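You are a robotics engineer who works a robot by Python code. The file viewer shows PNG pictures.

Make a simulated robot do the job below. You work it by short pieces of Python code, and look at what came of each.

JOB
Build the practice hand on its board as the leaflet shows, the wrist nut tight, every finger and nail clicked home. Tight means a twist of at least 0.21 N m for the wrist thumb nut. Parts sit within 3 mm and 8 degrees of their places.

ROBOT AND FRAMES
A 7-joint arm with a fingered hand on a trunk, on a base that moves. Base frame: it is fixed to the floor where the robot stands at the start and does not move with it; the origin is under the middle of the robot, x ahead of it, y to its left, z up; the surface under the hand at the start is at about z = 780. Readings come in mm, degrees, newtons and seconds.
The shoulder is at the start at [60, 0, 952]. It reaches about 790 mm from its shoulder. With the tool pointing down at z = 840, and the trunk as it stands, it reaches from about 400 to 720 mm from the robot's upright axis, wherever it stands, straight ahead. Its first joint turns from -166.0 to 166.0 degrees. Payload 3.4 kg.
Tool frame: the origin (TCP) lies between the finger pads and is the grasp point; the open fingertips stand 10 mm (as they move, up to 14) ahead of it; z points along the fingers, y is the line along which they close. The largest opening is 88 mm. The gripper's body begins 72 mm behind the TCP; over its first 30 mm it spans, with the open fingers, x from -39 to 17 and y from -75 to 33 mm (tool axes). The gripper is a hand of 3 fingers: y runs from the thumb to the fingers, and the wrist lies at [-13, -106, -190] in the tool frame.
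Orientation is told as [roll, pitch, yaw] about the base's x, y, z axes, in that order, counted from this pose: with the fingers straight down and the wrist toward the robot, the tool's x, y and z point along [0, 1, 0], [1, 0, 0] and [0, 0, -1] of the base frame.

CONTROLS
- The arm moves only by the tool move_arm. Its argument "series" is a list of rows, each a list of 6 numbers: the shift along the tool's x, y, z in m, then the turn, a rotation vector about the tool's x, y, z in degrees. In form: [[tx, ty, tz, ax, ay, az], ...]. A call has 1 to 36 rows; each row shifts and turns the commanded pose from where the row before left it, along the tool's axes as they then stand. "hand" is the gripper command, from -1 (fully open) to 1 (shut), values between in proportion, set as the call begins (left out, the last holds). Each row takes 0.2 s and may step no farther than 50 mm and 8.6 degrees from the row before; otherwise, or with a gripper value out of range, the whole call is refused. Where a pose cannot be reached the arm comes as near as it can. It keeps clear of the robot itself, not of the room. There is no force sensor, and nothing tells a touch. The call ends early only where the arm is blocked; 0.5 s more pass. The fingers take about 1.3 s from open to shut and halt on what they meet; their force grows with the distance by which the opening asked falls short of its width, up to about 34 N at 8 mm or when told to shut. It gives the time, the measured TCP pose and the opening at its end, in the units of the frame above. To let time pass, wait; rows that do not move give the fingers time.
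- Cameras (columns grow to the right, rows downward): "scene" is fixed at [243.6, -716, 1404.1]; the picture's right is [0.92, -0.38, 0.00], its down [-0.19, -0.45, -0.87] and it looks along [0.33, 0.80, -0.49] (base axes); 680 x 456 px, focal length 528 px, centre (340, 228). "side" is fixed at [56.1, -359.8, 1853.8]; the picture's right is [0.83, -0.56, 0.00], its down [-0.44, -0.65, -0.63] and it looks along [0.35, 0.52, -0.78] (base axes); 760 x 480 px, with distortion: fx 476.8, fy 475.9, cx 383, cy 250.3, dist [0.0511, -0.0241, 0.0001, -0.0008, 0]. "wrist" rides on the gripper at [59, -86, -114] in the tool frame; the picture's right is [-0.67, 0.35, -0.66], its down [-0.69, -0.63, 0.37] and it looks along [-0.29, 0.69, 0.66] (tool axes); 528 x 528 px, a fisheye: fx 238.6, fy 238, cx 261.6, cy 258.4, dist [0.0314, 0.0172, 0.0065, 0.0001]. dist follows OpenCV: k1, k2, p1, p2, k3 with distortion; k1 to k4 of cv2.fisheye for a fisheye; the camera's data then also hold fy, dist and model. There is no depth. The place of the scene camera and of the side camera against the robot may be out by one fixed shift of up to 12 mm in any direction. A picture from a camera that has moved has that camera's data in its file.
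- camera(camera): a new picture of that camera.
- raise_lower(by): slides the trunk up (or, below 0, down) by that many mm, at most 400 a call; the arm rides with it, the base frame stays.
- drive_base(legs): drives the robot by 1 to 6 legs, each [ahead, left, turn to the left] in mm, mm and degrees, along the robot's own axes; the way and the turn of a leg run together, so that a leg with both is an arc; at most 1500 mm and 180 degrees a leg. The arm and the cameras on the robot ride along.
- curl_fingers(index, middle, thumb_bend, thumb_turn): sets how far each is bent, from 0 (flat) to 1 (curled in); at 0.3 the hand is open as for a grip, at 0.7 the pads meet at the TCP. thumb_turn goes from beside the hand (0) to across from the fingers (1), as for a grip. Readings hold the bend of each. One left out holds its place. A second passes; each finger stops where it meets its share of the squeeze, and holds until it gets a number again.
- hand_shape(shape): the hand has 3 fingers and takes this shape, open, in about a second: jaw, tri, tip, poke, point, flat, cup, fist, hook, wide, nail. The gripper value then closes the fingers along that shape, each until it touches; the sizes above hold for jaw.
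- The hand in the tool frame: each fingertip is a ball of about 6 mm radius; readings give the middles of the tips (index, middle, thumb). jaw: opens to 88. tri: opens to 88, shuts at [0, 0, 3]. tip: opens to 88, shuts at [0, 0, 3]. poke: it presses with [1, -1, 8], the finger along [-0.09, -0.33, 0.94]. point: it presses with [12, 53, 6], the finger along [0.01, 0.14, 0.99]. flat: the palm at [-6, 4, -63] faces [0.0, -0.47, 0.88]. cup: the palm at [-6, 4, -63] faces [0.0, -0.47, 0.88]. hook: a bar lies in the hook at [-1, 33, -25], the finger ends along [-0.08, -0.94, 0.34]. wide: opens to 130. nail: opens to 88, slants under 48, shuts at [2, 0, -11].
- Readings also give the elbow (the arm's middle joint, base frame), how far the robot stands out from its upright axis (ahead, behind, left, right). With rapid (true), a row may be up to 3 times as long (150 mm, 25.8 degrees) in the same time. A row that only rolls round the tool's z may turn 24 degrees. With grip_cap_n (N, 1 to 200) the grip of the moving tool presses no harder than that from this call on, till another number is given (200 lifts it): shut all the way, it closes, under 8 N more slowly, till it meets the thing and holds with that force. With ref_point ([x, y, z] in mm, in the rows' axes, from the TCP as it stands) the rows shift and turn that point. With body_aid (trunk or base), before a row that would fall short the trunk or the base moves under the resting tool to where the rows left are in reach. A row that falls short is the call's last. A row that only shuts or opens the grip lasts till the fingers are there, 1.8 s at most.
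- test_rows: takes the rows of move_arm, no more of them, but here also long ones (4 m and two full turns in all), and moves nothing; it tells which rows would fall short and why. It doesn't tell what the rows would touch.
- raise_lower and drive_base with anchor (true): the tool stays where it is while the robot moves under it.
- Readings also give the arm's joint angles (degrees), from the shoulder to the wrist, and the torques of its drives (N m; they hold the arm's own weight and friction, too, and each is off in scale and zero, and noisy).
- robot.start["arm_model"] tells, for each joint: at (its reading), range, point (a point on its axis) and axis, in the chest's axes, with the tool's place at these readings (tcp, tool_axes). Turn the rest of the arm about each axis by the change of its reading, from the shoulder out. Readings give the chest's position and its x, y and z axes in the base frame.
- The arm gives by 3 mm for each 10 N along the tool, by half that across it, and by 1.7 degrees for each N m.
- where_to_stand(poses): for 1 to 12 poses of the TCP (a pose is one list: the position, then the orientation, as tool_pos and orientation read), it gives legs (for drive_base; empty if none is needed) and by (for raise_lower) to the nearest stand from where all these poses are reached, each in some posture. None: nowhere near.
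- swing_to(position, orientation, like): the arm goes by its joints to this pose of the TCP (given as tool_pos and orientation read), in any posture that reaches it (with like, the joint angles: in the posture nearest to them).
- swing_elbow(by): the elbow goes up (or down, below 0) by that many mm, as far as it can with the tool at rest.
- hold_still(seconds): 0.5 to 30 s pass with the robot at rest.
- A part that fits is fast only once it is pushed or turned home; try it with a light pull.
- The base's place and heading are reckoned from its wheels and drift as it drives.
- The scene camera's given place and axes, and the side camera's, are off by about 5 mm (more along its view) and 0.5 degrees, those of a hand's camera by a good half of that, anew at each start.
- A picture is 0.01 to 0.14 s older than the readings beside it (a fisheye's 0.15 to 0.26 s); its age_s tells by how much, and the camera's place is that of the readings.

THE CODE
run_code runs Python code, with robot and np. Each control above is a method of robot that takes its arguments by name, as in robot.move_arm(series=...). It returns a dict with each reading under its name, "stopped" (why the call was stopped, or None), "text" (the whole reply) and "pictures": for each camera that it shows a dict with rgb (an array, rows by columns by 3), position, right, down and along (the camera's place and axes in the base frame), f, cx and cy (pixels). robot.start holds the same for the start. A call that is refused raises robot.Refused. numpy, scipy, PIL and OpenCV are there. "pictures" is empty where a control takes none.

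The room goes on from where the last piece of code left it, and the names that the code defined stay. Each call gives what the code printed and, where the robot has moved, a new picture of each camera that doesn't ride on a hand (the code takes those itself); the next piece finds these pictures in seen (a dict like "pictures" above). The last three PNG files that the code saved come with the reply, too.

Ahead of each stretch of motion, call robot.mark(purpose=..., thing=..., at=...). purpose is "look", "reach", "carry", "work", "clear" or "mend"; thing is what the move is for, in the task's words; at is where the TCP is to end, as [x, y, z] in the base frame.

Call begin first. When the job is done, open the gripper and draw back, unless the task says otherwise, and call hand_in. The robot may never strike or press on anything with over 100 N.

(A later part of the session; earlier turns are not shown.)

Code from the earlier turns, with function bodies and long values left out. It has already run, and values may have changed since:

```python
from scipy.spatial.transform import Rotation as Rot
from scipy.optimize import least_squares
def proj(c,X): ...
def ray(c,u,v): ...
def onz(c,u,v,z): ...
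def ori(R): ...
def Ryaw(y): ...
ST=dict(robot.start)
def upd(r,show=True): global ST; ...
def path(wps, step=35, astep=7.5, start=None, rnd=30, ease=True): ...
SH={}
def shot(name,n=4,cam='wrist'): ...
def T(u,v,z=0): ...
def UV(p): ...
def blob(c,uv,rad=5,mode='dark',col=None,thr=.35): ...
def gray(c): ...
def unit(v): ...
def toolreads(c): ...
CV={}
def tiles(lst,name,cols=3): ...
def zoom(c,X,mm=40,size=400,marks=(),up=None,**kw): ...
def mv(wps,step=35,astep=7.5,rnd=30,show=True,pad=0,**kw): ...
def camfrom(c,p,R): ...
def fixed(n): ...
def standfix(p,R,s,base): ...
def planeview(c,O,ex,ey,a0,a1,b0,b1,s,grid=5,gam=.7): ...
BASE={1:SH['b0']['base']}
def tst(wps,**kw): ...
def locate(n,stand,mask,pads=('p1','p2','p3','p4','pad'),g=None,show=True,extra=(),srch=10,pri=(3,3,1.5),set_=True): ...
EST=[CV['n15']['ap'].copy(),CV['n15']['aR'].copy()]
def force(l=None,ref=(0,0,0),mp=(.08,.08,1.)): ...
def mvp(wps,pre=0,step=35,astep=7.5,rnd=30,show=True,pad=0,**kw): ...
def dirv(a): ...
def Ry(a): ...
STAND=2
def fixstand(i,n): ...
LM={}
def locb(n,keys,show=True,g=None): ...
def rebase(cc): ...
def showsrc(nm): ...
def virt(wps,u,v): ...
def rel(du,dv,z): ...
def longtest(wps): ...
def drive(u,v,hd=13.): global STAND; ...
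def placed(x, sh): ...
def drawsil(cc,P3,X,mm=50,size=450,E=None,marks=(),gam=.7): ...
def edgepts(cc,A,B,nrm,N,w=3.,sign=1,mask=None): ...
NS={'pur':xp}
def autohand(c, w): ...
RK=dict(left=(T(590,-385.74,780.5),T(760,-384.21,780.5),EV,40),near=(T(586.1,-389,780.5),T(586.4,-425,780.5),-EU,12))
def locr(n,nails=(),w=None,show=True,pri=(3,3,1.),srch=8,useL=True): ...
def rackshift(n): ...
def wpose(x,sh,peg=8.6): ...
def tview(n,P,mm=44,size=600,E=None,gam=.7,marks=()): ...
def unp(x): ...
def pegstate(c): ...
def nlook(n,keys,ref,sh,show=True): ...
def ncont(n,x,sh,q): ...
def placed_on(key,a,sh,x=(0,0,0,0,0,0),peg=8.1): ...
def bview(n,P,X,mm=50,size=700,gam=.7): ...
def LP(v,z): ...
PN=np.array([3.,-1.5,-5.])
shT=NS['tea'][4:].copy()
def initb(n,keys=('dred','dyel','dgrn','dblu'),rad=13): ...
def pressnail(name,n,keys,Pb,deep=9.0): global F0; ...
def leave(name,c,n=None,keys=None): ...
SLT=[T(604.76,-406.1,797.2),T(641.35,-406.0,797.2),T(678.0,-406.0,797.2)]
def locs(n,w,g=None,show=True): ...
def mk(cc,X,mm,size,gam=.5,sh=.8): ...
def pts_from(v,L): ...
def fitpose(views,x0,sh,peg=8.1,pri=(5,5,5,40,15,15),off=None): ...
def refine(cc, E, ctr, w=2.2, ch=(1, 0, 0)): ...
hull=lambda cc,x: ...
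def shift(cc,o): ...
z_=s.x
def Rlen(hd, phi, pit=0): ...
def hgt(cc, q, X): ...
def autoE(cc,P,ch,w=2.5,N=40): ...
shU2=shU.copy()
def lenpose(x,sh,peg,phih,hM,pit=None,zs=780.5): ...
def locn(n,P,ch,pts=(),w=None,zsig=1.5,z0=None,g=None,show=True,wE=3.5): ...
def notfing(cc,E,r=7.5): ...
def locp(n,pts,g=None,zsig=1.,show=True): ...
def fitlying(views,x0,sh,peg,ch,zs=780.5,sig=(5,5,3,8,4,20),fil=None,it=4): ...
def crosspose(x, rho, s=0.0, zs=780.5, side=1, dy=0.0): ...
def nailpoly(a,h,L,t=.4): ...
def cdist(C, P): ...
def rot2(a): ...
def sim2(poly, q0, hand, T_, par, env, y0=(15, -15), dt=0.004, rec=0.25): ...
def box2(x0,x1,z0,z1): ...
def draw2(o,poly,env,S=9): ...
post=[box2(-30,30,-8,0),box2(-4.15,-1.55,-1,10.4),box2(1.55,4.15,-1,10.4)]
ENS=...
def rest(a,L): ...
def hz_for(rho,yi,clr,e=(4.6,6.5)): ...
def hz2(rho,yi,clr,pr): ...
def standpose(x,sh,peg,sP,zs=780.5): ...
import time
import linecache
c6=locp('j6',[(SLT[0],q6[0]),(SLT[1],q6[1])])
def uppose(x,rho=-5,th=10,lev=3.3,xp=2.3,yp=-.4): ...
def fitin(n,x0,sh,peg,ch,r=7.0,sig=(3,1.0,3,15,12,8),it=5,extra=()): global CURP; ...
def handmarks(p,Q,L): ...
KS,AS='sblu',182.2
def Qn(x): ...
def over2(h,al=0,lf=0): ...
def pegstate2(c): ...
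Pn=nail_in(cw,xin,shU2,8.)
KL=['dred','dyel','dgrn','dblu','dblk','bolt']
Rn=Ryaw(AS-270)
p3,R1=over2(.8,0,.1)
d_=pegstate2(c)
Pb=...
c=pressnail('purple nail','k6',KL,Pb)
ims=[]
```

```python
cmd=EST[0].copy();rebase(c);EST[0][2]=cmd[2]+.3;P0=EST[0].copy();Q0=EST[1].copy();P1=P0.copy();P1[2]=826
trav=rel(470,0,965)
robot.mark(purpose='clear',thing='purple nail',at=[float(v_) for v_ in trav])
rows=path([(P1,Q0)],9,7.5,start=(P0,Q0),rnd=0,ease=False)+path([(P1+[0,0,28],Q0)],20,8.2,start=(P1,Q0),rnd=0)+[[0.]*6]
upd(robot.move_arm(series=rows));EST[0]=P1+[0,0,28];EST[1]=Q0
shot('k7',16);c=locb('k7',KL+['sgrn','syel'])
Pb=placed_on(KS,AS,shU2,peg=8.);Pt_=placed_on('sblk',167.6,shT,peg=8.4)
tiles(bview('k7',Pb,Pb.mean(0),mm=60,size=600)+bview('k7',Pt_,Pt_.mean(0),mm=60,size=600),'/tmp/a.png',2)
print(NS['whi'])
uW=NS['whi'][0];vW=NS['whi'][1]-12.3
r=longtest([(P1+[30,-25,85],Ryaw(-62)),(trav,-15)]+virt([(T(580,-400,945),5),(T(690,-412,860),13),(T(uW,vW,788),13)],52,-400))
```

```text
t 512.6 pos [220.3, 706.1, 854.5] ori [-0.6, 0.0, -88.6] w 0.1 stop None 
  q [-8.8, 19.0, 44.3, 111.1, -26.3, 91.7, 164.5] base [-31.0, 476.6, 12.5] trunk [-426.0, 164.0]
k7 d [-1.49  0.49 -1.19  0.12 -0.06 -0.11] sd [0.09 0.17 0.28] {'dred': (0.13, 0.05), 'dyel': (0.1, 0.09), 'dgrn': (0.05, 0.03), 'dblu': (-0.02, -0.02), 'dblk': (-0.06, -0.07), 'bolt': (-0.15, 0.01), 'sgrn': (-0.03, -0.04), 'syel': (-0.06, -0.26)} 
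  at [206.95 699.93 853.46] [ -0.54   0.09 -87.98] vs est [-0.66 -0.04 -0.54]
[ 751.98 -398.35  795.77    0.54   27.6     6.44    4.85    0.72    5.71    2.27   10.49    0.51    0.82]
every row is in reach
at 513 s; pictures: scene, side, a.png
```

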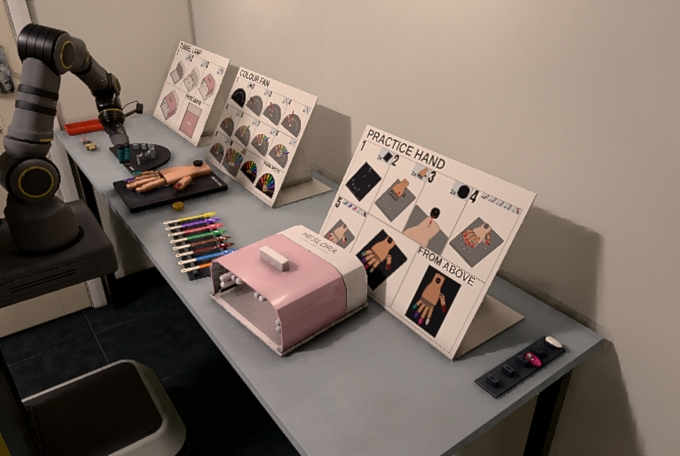

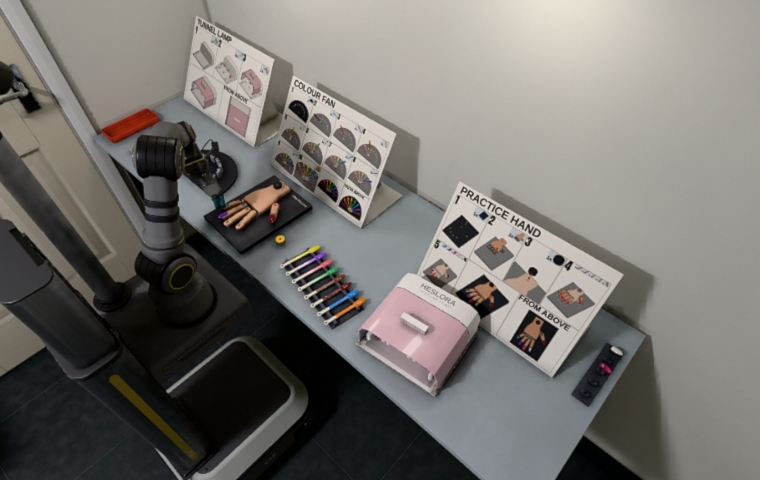

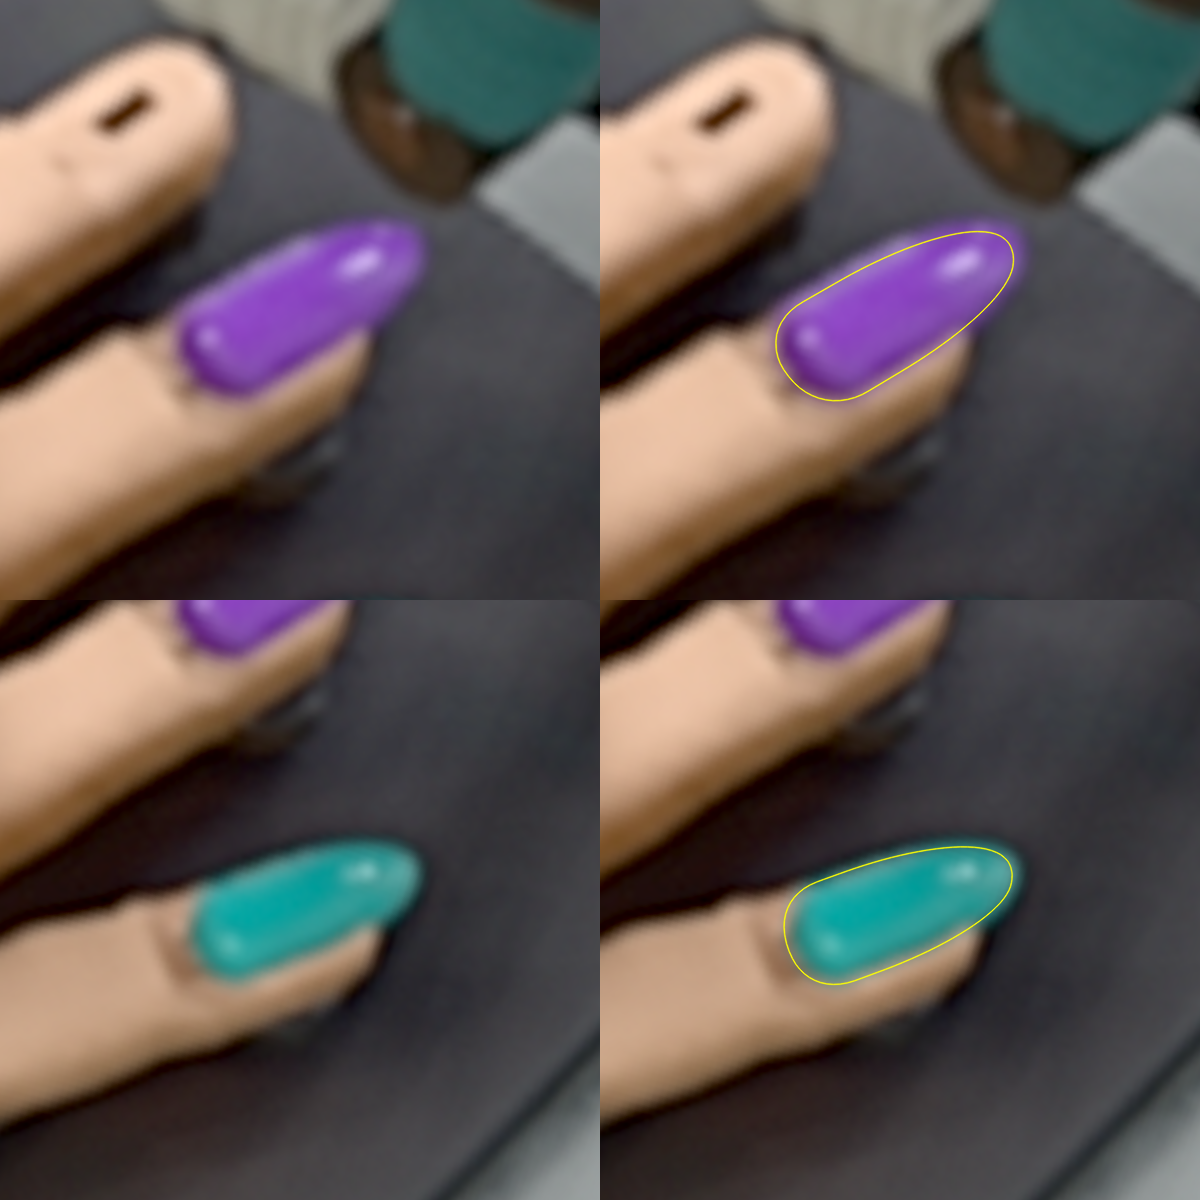

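```python
rebase(c)
tiles([planeview(c,LM[k_][1],dirv(a_),dirv(a_+90),-50,20,-14,14,12,grid=4,gam=.9) for k_,a_ in(('sgrn',190.5),('syel',204.))],'/tmp/b.png',1)
mv([(P1+[30,-25,85],Ryaw(-62)),(trav,-15)],step=45,astep=8.2,rnd=25)
robot.mark(purpose='reach',thing='white nail',at=[float(v_) for v_ in T(uW,vW,789)])
drive(52,-400)
shot('w0',16);shot('scw0',20,'scene');shot('sdw0',20,'side')
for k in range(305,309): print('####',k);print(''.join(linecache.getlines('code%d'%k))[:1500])
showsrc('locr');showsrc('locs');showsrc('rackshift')
```

```text
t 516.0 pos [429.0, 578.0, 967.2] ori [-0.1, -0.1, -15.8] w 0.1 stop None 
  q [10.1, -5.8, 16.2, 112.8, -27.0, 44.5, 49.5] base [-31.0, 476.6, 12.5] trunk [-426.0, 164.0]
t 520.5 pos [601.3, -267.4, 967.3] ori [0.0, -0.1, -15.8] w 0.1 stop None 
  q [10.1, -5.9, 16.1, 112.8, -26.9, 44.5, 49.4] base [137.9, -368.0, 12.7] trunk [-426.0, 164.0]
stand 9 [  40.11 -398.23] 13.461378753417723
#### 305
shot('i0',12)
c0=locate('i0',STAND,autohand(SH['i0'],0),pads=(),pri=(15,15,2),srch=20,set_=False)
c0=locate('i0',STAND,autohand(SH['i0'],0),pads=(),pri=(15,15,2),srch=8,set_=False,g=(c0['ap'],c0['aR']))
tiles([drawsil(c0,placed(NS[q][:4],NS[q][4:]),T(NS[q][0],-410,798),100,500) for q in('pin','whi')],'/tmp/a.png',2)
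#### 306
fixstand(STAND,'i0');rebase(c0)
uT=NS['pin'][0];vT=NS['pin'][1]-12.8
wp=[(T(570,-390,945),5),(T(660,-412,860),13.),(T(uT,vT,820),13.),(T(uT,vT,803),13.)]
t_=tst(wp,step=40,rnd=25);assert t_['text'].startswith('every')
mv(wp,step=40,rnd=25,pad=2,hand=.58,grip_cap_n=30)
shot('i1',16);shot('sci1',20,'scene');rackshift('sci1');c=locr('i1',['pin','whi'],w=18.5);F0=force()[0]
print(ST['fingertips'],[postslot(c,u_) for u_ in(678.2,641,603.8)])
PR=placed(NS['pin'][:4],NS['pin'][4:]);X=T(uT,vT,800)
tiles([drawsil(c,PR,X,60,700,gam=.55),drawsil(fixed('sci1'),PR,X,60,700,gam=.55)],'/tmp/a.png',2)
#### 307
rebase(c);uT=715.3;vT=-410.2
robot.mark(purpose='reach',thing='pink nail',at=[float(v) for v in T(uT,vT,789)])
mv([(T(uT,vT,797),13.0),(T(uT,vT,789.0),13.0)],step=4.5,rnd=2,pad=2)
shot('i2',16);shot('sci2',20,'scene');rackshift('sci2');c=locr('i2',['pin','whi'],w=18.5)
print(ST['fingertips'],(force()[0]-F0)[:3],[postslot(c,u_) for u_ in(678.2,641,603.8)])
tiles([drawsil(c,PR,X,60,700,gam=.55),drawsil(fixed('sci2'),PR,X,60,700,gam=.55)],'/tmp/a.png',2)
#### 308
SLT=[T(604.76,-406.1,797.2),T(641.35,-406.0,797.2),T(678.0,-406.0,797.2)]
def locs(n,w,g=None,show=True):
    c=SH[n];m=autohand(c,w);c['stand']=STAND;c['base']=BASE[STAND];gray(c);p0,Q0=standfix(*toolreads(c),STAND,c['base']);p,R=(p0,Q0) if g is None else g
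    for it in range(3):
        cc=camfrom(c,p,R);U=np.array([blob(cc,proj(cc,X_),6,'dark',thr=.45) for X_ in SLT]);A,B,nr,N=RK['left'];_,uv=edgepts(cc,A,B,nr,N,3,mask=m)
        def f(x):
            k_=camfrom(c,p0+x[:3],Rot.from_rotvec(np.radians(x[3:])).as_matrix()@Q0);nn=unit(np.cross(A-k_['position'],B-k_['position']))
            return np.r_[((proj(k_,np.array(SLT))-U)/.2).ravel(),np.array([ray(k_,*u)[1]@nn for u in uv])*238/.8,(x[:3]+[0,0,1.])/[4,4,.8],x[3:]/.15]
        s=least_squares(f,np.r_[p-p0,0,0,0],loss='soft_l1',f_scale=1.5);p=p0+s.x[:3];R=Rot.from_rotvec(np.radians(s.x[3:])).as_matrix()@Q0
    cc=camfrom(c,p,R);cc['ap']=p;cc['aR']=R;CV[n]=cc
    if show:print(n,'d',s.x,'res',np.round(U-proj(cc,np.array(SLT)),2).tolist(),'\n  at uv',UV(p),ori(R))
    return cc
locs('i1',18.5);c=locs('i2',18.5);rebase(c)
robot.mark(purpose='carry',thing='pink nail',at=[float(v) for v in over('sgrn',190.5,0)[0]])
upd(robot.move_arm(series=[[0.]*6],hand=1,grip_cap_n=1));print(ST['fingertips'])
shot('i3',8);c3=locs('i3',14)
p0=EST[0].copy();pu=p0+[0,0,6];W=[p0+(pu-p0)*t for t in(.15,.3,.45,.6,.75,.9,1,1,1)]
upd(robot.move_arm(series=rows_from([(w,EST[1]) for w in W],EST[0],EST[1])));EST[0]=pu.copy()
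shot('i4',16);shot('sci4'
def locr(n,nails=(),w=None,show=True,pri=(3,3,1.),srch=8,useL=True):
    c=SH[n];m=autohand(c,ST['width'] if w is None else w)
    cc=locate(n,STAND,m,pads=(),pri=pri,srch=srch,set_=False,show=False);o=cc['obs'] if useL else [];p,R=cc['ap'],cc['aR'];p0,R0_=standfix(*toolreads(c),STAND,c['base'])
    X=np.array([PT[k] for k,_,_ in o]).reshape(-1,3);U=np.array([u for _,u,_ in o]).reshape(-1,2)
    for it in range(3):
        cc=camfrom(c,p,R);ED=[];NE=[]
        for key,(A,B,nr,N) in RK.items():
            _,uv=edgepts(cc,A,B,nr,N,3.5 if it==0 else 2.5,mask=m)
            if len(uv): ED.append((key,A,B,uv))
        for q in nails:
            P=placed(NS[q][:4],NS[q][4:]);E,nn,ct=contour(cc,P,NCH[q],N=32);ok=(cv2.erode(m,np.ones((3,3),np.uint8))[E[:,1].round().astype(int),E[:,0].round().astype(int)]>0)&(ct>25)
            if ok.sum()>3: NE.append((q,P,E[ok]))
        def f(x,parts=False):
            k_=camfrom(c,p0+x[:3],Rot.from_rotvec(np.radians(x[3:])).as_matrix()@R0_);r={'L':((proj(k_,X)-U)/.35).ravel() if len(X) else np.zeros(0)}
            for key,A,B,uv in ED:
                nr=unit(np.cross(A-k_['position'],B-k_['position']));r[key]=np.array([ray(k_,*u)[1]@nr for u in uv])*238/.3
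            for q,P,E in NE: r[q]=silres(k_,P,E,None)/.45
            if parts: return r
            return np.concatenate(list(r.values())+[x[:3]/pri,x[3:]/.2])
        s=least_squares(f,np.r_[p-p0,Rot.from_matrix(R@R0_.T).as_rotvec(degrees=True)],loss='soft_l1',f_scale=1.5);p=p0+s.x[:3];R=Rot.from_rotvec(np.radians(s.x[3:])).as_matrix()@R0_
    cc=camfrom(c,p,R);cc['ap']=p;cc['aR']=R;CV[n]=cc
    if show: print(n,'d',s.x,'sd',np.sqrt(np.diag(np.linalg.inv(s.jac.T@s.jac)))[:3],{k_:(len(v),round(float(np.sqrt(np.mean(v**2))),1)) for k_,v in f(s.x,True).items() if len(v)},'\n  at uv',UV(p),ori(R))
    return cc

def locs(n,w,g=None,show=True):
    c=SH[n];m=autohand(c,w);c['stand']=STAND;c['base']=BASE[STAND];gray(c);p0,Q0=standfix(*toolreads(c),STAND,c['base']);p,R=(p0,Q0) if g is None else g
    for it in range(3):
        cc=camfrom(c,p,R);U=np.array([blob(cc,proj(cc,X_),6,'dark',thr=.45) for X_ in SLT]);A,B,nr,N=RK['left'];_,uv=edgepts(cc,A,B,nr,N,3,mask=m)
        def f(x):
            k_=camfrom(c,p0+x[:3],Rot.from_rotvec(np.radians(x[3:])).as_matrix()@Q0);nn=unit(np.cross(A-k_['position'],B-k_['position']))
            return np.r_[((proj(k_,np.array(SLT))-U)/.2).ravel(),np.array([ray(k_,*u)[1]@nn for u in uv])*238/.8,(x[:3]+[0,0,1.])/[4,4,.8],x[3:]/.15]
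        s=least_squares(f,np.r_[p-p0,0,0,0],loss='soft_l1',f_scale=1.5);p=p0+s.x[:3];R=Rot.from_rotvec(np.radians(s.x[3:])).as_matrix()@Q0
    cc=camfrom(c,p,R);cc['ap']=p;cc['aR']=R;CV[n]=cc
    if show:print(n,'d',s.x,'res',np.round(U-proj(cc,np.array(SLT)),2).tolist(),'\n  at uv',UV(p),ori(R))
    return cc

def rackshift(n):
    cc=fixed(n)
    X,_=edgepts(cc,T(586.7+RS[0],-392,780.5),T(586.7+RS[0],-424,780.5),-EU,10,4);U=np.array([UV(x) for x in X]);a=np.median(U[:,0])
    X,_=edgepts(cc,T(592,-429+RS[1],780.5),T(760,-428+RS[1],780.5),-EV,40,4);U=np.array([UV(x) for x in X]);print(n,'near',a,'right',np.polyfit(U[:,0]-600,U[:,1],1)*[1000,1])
at 520 s; pictures: scene, side, b.png
```

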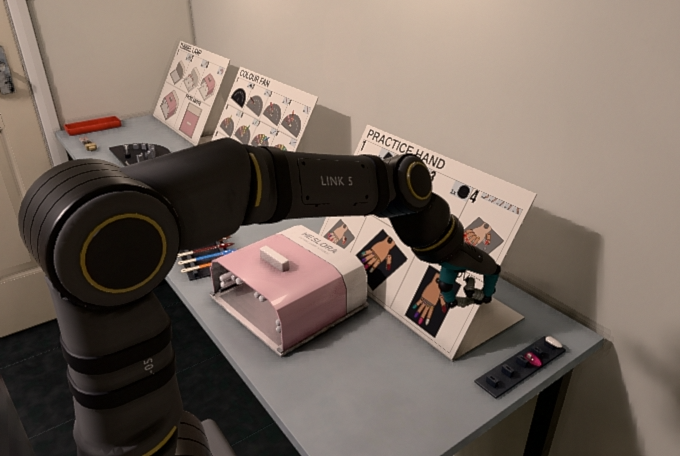

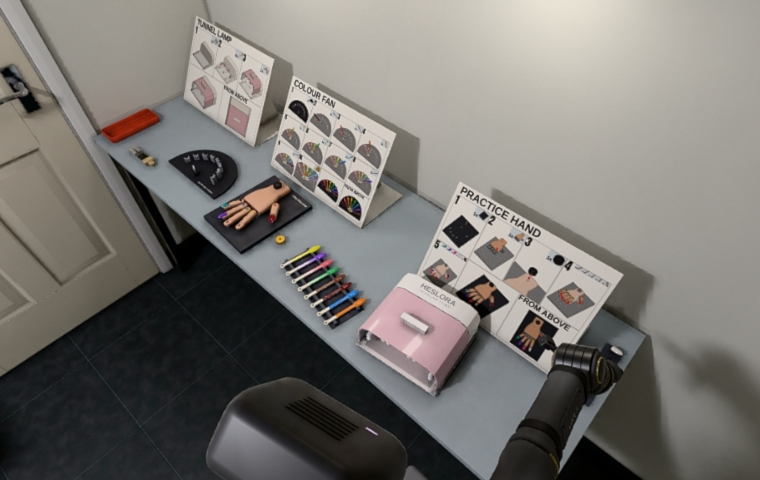

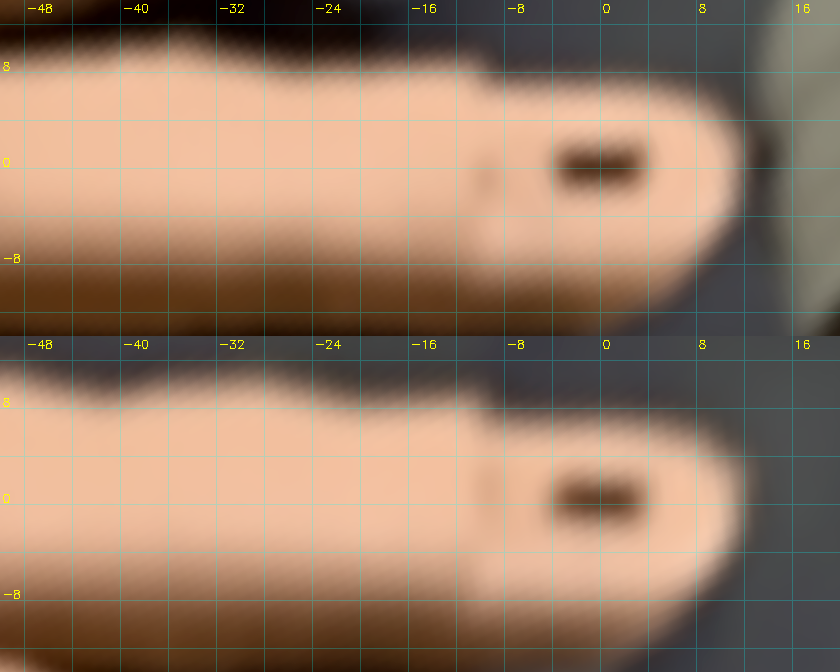

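```python
c0=locate('w0',STAND,autohand(SH['w0'],0),pads=(),pri=(15,15,2),srch=20,set_=False)
c0=locate('w0',STAND,autohand(SH['w0'],0),pads=(),pri=(15,15,2),srch=8,set_=False,g=(c0['ap'],c0['aR']))
tiles([drawsil(c0,placed(NS['whi'][:4],NS['whi'][4:]),T(700,-410,798),170,800,marks=SLT)],'/tmp/a.png',1)
print(post)
t0=time.time()
plW=nailpoly(6.1,3.9,3.5)
for rho in(0,-2.5):
  for z0 in(2.2,3.0,3.8,4.6):
    res=[]
    for k_,pr in enumerate(ENS):
        o=sim2(plW,[0,10.4,0],lambda t:(.3,10.4+z0+np.clip(t-1,0,1.6)*4.3,rho,5),3,pr,post,y0=(13.5,-13.5),dt=.005)
        res.append([(round(o[i][1][1]-10.4,1),round(np.degrees(o[i][1][2])),round(o[i][2][0]-o[i][2][1]-12.7,1)) for i in(4,-1)])
    print(rho,z0,str(res).replace('np.float64',''))
print(time.time()-t0)
```

```text
w0 n 23 [] med 0.15 d [ 7.19 -1.12 -0.68  0.05 -0.08  0.03] sd [0.71 0.53 0.56] 
  at [ 598.17 -272.89  966.35] [  0.12  -0.17 -14.96] vs est [12.42 -3.31  1.35]
w0 n 23 [] med 0.15 d [ 7.18 -1.12 -0.68  0.05 -0.09  0.03] sd [0.71 0.53 0.56] 
  at [ 598.16 -272.89  966.35] [  0.12  -0.17 -14.96] vs est [12.41 -3.3   1.35]
[array([[-30.,  -8.],
       [ 30.,  -8.],
       [ 30.,   0.],
       [-30.,   0.]]), array([[-4.15, -1.  ],
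       [-1.55, -1.  ],
       [-1.55, 10.4 ],
       [-4.15, 10.4 ]]), array([[ 1.55, -1.  ],
       [ 4.15, -1.  ],
       [ 4.15, 10.4 ],
       [ 1.55, 10.4 ]])]
0 2.2 [[((-0.0), 0, (8.0)), ((4.3), -13, (4.8))], [((-0.0), 0, (8.1)), ((4.1), -10, (4.8))], [((-0.0), 0, (8.5)), ((3.9), -8, (4.7))]]
0 3.0 [[((-0.0), 0, (7.2)), ((5.1), -13, (4.7))], [((-0.0), 0, (7.2)), ((4.9), -10, (4.8))], [((-0.0), 0, (7.8)), ((4.6), -7, (5.2))]]
0 3.8 [[((-0.0), 0, (6.4)), ((5.8), -11, (4.8))], [((-0.0), 0, (6.3)), ((5.7), -10, (4.8))], [((-0.0), 0, (6.9)), ((5.4), -7, (5.2))]]
0 4.6 [[((-0.0), 0, (6.2)), ((2.0), 52, (-5.6))], [((-0.0), 0, (6.2)), ((2.0), 55, (-6.1))], [((-0.0), -1, (6.3)), ((6.2), -7, (5.2))]]
-2.5 2.2 [[((-0.0), 0, (8.0)), ((4.2), -11, (4.7))], [((-0.0), 0, (8.1)), ((4.1), -10, (4.7))], [((-0.0), 0, (8.5)), ((3.9), -6, (5.2))]]
-2.5 3.0 [[((-0.0), 0, (7.2)), ((5.0), -11, (4.7))], [((-0.0), 0, (7.3)), ((4.9), -10, (4.7))], [((-0.0), 0, (7.8)), ((4.7), -6, (5.2))]]
-2.5 3.8 [[((-0.0), 0, (6.3)), ((5.8), -11, (4.7))], [((-0.1), 0, (6.3)), ((5.7), -7, (4.8))], [((-0.0), 0, (7.0)), ((5.5), -6, (5.2))]]
-2.5 4.6 [[((-0.0), -1, (6.2)), ((2.0), 50, (-5.0))], [((-0.0), 0, (6.1)), ((1.9), 54, (-5.7))], [((-0.0), -1, (6.0)), ((6.3), -6, (4.5))]]
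50.85871982574463
at 520 s; pictures: a.png
```

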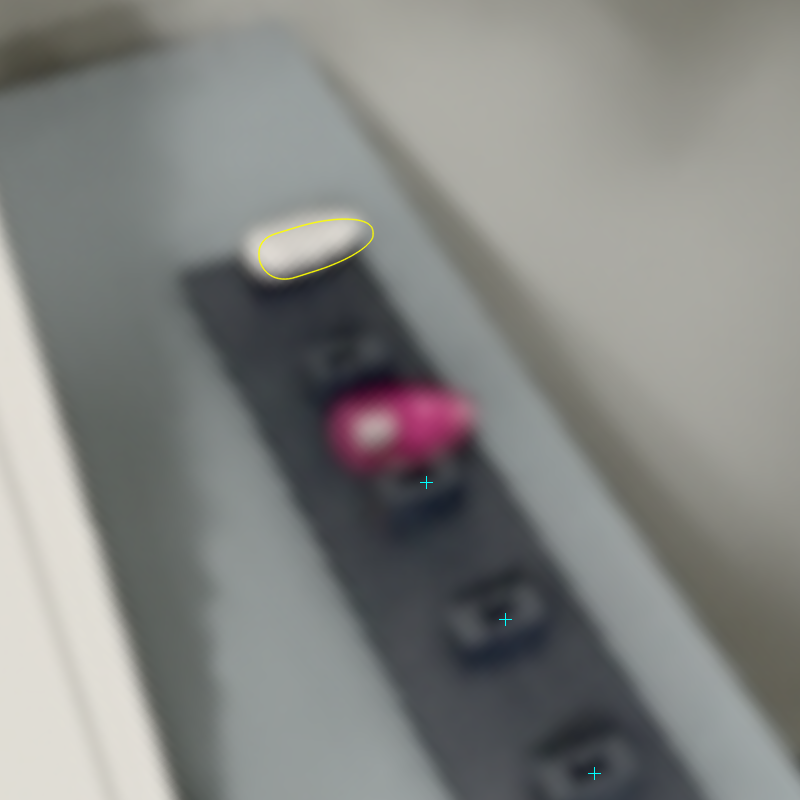

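```python
fixstand(STAND,'w0');rebase(c0)
def boxmarks(p,Q,L): return [p+Q@np.array(l,float) for l in L]
Lc=[[59,-86,-114],[74,-86,-114],[59,-86,-134],[0,0,0]]
ims=[]
cs=shift(fixed('scw0'),z_[5:7]);cd=shift(fixed('sdw0'),[.42,-.18])
pA,QA=c0['ap'],c0['aR']
for k_ in(cs,cd): ims.append(zoom(k_,pA+QA@[45,-86,-114],160,600,gam=.55,marks=boxmarks(pA,QA,Lc))['im'])
h=CV['j13'] if 'j13' in CV else None
pj,Qj=standfix(*toolreads(SH['j13']),7,BASE[7])
ims.append(zoom(shift(fixed('sdj13'),[.42,-.18]),pj+Qj@[45,-86,-114],160,600,gam=.55,marks=boxmarks(pj,Qj,Lc))['im'])
c7_=CV['j7'];ims.append(zoom(shift(fixed('sdj6'),[.42,-.18]),c6['ap']+c6['aR']@[45,-86,-114],160,600,gam=.55,marks=boxmarks(c6['ap'],c6['aR'],Lc))['im'])
edge=[T(592+.57*(z-781),-333,z) for z in(781,850,917,1000)]
ims.append(zoom(shift(fixed('scj6'),z_[5:7]),edge[2],330,600,gam=.8,marks=edge)['im']);ims.append(zoom(c0,edge[2],300,600,gam=.8,marks=edge)['im'])
tiles(ims,'/tmp/a.png',3)
```

```text
stand 9 [ -2.   -12.33   0.79] dz -0.6795284525803709
at 520 s; pictures: a.png
```

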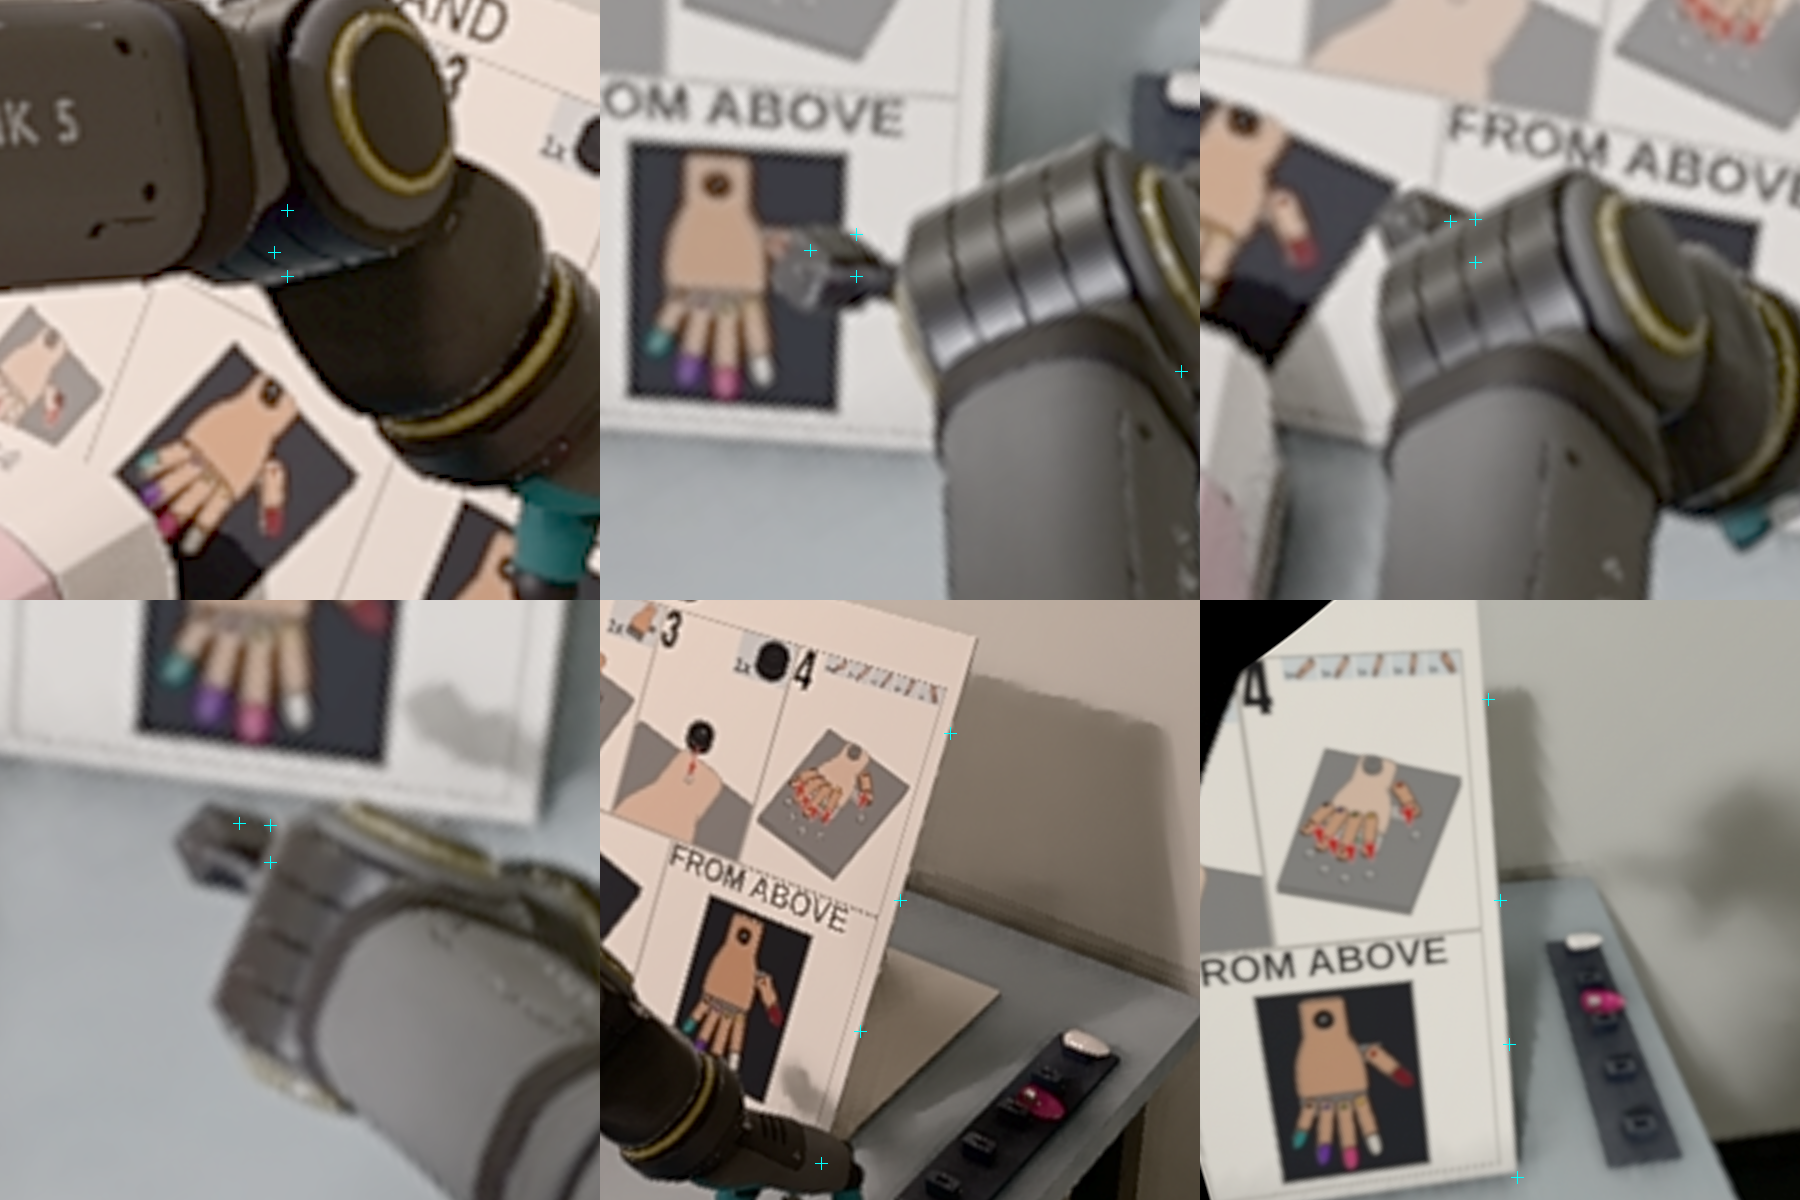

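```python
def leafclear(p,R):
    o=[]
    for X,r_ in(([62.5,-94,-122],20),([-13,-106,-190],55),([0,-60,-100],45)):
        U=UV(p+R@np.array(X,float));dn=((592+.57*(U[2]-781))-U[0])/np.hypot(1,.57);dv=-331.5-U[1]
        o.append((np.hypot(dn,dv) if dv>0 else abs(dn))-r_)
    return np.round(o,1)
RW=Ryaw(13.)@Ry(8.);pW=T(752.0,-407.2,797.2+2.9)-RW@np.array([2.3,-.4,-10.5]);print(UV(pW))
wp=[(T(590,-405,940),Ryaw(3)@Ry(4)),(T(700,-414,858),RW),(pW+[0,0,32],RW),(pW+[0,0,14],RW)]
for a,b in zip([tuple(EST)]+wp,wp+[(pW,RW)]):
    print([leafclear(a[0]+(b[0]-a[0])*t_,b[1])[0] for t_ in(.25,.5,.75,1)],leafclear(*b))
t_=tst(wp+[(pW,RW)],step=40,rnd=25);assert t_['text'].startswith('every')
mv(wp,step=40,rnd=25,pad=2,hand=.61,grip_cap_n=30)
shot('w1',16);shot('scw1',20,'scene');shot('sdw1',20,'side');rackshift('scw1');F0=force()[0];print(ST['fingertips'])
c=locr('w1',['whi'],w=17)
PW=placed(NS['whi'][:4],NS['whi'][4:]);X=T(752,-410,800);SL4=SLT+[T(714.7,-406,797.2)]
tiles([drawsil(c,PW,T(725,-410,797),120,800,gam=.6,marks=SL4),drawsil(shift(fixed('scw1'),z_[5:7]),PW,X,70,800,gam=.55)],'/tmp/a.png',2)
```

```text
[ 752.4  -408.02  789.38]
[np.float64(249.7), np.float64(231.5), np.float64(213.4), np.float64(195.2)] [195.2 225.5 150.2]
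[np.float64(174.7), np.float64(141.6), np.float64(109.1), np.float64(77.6)] [ 77.6 122.2  61.6]
[np.float64(62.5), np.float64(47.8), np.float64(33.8), np.float64(21.2)] [21.2 77.8 47.2]
[np.float64(19.8), np.float64(18.5), np.float64(17.3), np.float64(16.1)] [16.1 73.7 49.4]
[np.float64(15.3), np.float64(14.6), np.float64(13.9), np.float64(13.3)] [13.3 70.8 51.6]
10 every row is in reach
fingertips at the last pose, as now bent (base frame): [[830.0, -223.0, 801.0], [830.0, -240.0, 838.0], [824.0, -227.0, 801.0]]
t 523.0 pos [830.3, -223.7, 804.3] ori [7.7, 0.3, 12.3] w 17.1 stop None 
  q [12.6, 58.0, 15.6, 52.9, -3.9, 33.9, -2.9] base [137.8, -367.6, 12.7] trunk [-426.0, 164.0]
scw1 near 590.7077722679405 right [  10.42 -429.26]
[[1.9, 14.9, -10.1], [-7.1, -2.5, -39.4], [2.7, -15.4, -11.8]]
w1 d [-2.15 -5.7   0.44  0.06 -0.   -0.38] sd [0.61 0.11 0.9 ] {'left': (34, 0.2), 'whi': (8, 0.4)} 
  at uv [ 750.37 -411.7   804.53] [ 7.77  0.26 12.69]
at 523 s; pictures: scene, side, a.png
```

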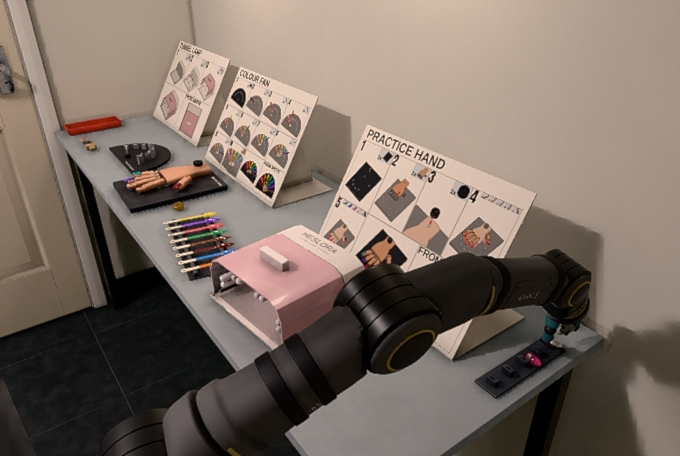

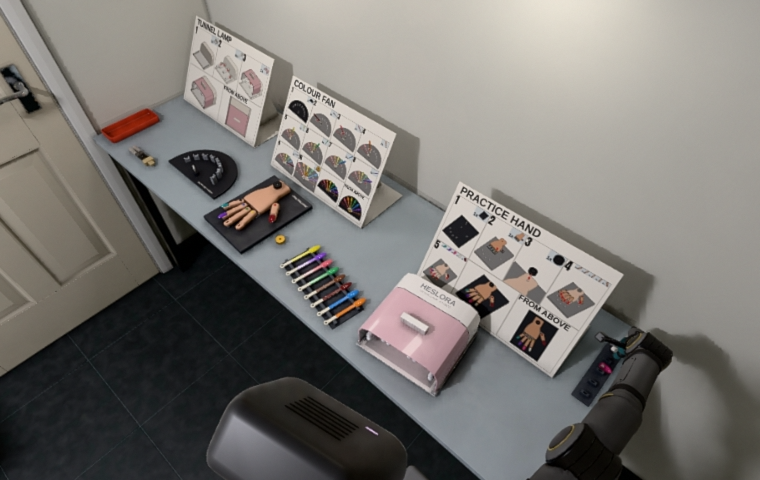

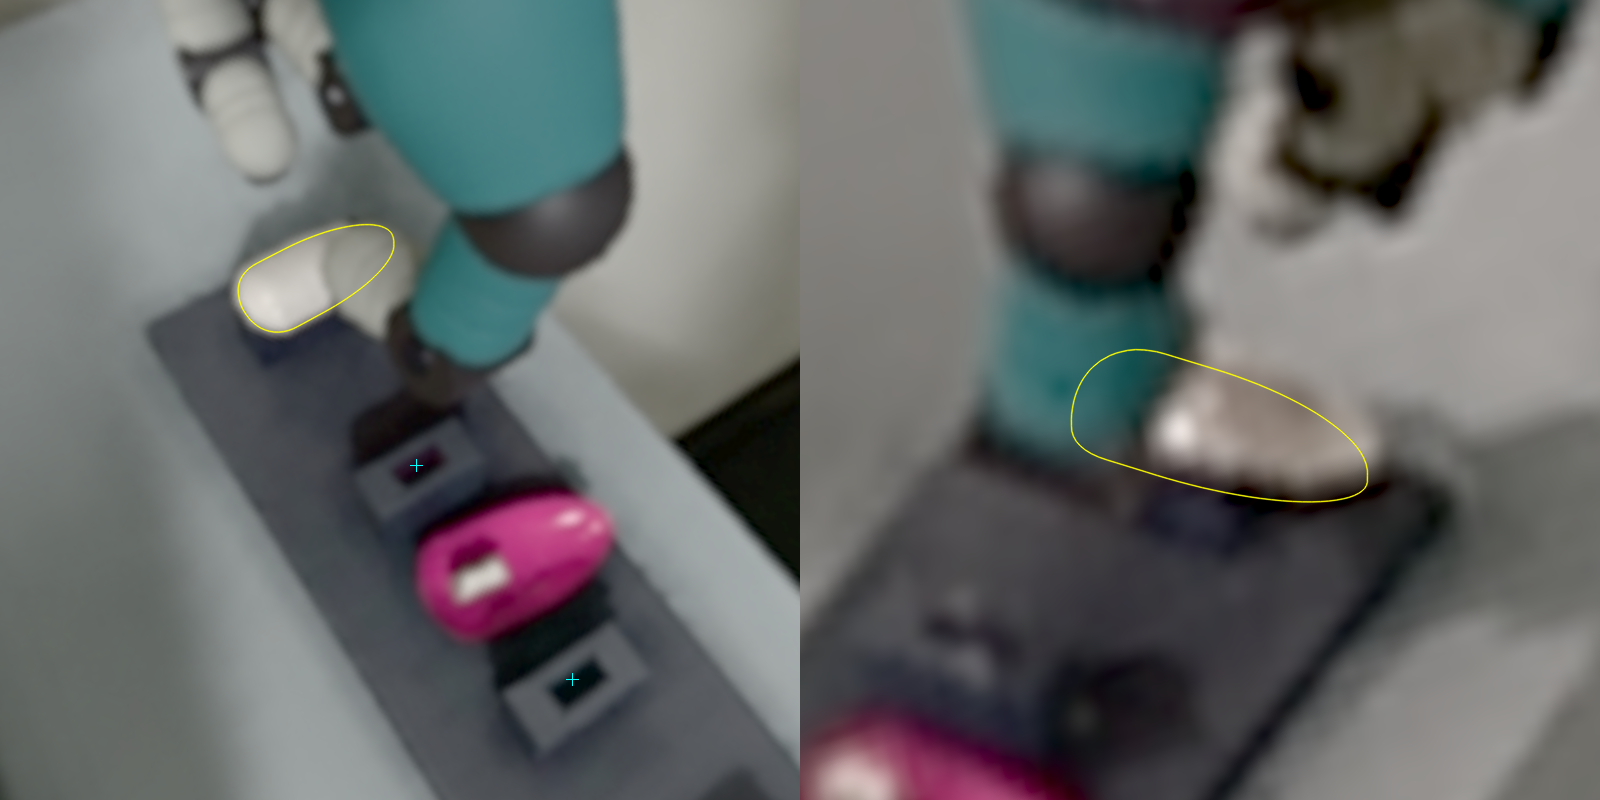

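```python
c=locs('w1',17,g=(c['ap'],c['aR']))
q4=blob(c,proj(c,SL4[3]),6,'dark',thr=.45);X4=onz(c,*q4,797.2);print('4th slot',UV(X4))
print('goal',UV(pW),'now',UV(c['ap']))
tiles([zoom(c,T(700,-411,792),60,900,gam=.7,sharp=.8)['im'],drawsil(c,PW,T(748,-405,797),50,900,gam=1.,marks=SL4+[T(751.4,-406,797.2)])],'/tmp/a.png',2)
```

```text
Traceback (most recent call last):
  File "code367", line 1, in <module>
    c=locs('w1',17,g=(c['ap'],c['aR']))
  File "code308", line 5, in locs
    cc=camfrom(c,p,R);U=np.array([blob(cc,proj(cc,X_),6,'dark',thr=.45) for X_ in SLT]);A,B,nr,N=RK['left'];_,uv=edgepts(cc,A,B,nr,N,3,mask=m)
                                  ~~~~^^^^^^^^^^^^^^^^^^^^^^^^^^^^^^^^^
  File "code9", line 10, in blob
    ring=(rr>rad)&(rr<rad+2); bg=np.median(s[ring]); s=s-bg; m=s[rr<=rad].max()
                                           ~^^^^^^
IndexError: boolean index did not match indexed array along axis 0; size of axis is 15 but size of corresponding boolean axis is 17
at 523 s; pictures: none, as the robot has not moved
```

```python
SL4=SLT+[T(714.65,-405.95,797.2)]
def locs2(n,w,ids=(1,2,3),g=None,show=True,zs=.8,z0=-.5):
    c=SH[n];m=autohand(c,w);c['stand']=STAND;c['base']=BASE[STAND];gray(c);p0,Q0=standfix(*toolreads(c),STAND,c['base']);p,R=(p0,Q0) if g is None else g
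    S_=np.array([SL4[i] for i in ids])
    for it in range(3):
        cc=camfrom(c,p,R);U=np.array([blob(cc,proj(cc,X_),6,'dark',thr=.45) for X_ in S_]);A,B,nr,N=RK['left'];_,uv=edgepts(cc,A,B,nr,N,3,mask=m)
        def f(x):
            k_=camfrom(c,p0+x[:3],Rot.from_rotvec(np.radians(x[3:])).as_matrix()@Q0);nn=unit(np.cross(A-k_['position'],B-k_['position']))
            return np.r_[((proj(k_,S_)-U)/.2).ravel(),np.array([ray(k_,*u)[1]@nn for u in uv])*238/.8,(x[:3]-[0,0,z0])/[6,6,zs],x[3:]/.15]
        s=least_squares(f,np.r_[p-p0,0,0,0],loss='soft_l1',f_scale=1.5);p=p0+s.x[:3];R=Rot.from_rotvec(np.radians(s.x[3:])).as_matrix()@Q0
    cc=camfrom(c,p,R);cc['ap']=p;cc['aR']=R;CV[n]=cc
    if show:print(n,'d',s.x,'res',np.round(U-proj(cc,S_),2).tolist(),'\n  at uv',UV(p),ori(R))
    return cc
print([np.round(proj(c,X_)) for X_ in SL4])
c=locs2('w1',17,g=(c['ap'],c['aR']))
print('goal',UV(pW),'now',UV(c['ap']))
tiles([zoom(c,T(700,-411,792),60,900,gam=.7,sharp=.8,marks=SL4)['im'],drawsil(c,PW,T(748,-405,797),50,900,gam=1.,marks=SL4+[T(751.3,-405.9,797.2)])],'/tmp/a.png',2)
```

```text
[array([113., 521.]), array([148., 457.]), array([182., 396.]), array([212., 342.])]
w1 d [-1.17 -5.32 -0.38 -0.02 -0.02 -0.24] res [[-0.01, -0.03], [0.09, 0.01], [0.0, 0.07]] 
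  at uv [ 751.41 -411.55  803.71] [ 7.69  0.26 12.83]
goal [ 752.4  -408.02  789.38] now [ 751.41 -411.55  803.71]
at 523 s; pictures: a.png
```

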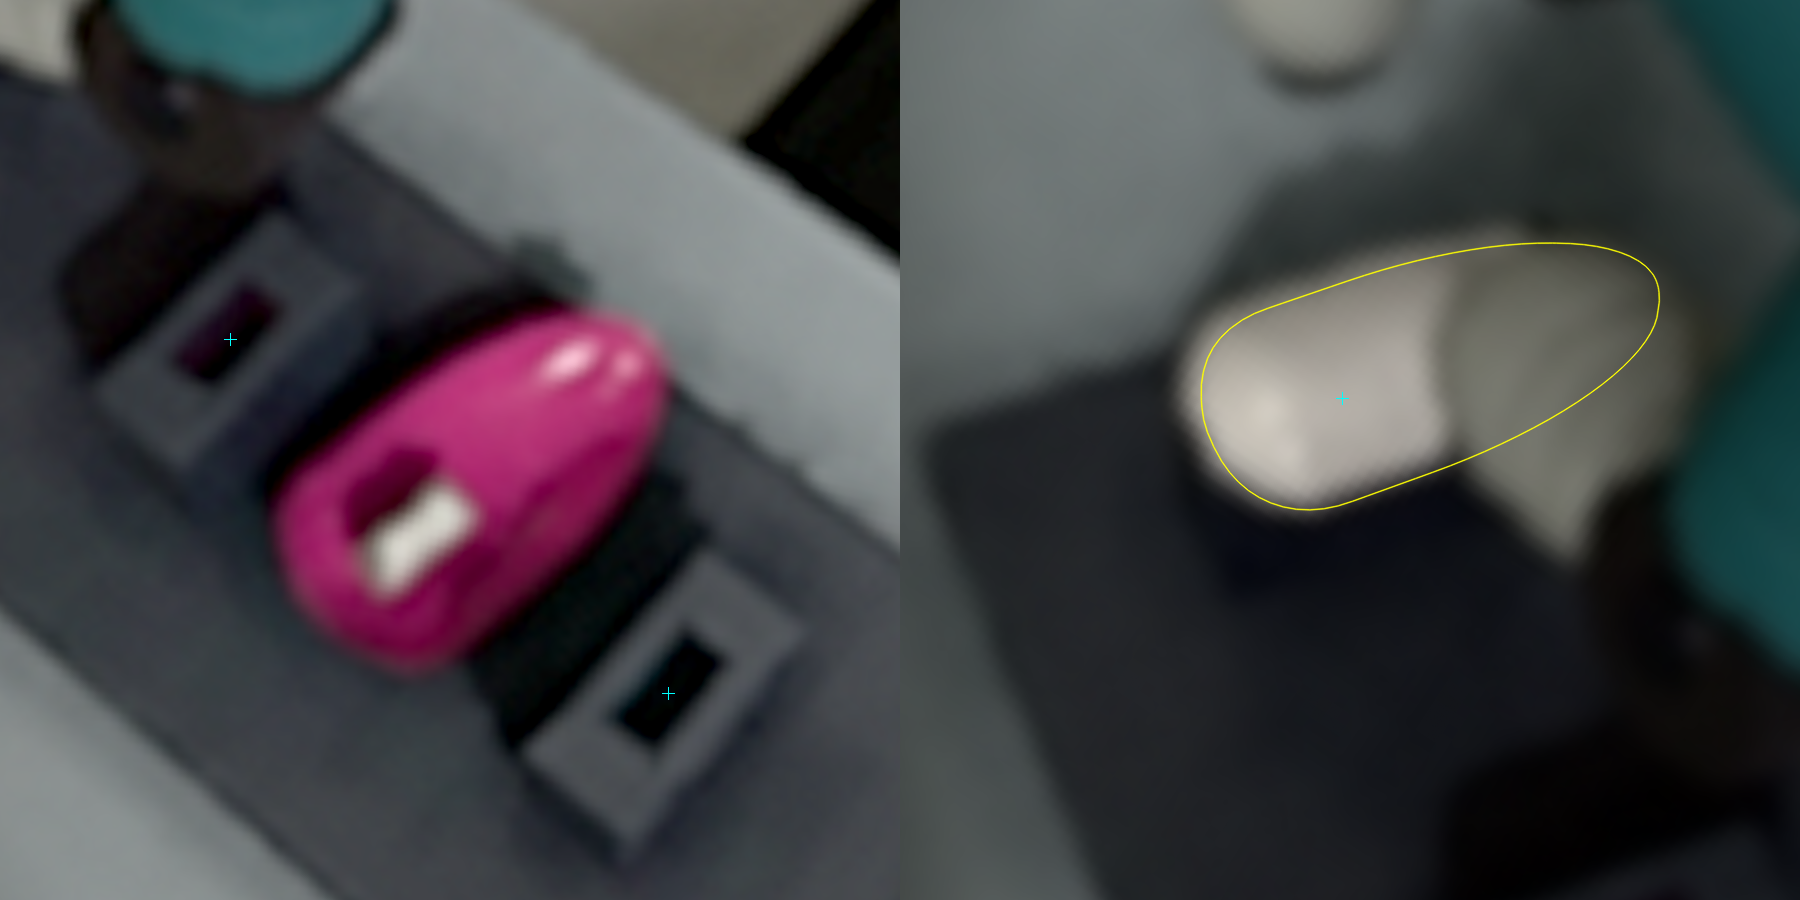

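```python
rebase(c);pW=T(751.4,-407.2,797.2+2.9)-RW@np.array([2.3,-.4,-10.5])
robot.mark(purpose='reach',thing='white nail',at=[float(v_) for v_ in pW])
mv([(pW+[0,0,9],RW),(pW,RW)],step=4.5,rnd=2,pad=2)
shot('w2',16);shot('scw2',20,'scene');rackshift('scw2');print(ST['fingertips'],(force()[0]-F0)[:3])
print([np.round(proj(camfrom(SH['w2'],EST[0],EST[1]),X_)) for X_ in SL4])
c=locs2('w2',17,ids=(1,2),g=(EST[0].copy(),EST[1].copy()));print('tool',c['aR'].T@(pW-c['ap']))
shW=NS['whi'][4:].copy();PW=wpose([751.3,-405.95,797.2,0,0,0],shW,7.7)
tiles([drawsil(c,PW,T(725,-410,797),110,800,gam=.7,marks=SL4),drawsil(shift(fixed('scw2'),z_[5:7]),PW,X,70,800,gam=.55)],'/tmp/a.png',2)
```

```text
t 525.0 pos [828.3, -222.2, 790.1] ori [8.2, 0.0, 12.3] w 17.1 stop None 
  q [12.7, 58.7, 15.8, 54.8, -3.7, 31.2, -3.1] base [137.8, -367.6, 12.7] trunk [-426.0, 164.0]
scw2 near 590.7167574096861 right [   6.32 -428.91]
[[1.9, 14.9, -10.1], [-7.1, -2.5, -39.4], [2.7, -15.4, -11.8]] [-0.53 -0.3   1.1 ]
[array([120., 545.]), array([159., 472.]), array([195., 403.]), array([227., 342.])]
w2 d [-0.44 -3.63 -1.28  0.05 -0.03 -0.19] res [[-0.37, 0.05], [0.15, -0.13]] 
  at uv [ 750.93 -407.43  788.09] [ 8.2  -0.03 12.87]
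tool [-0.39  0.87 -1.36]
at 525 s; pictures: scene, side, a.png
```

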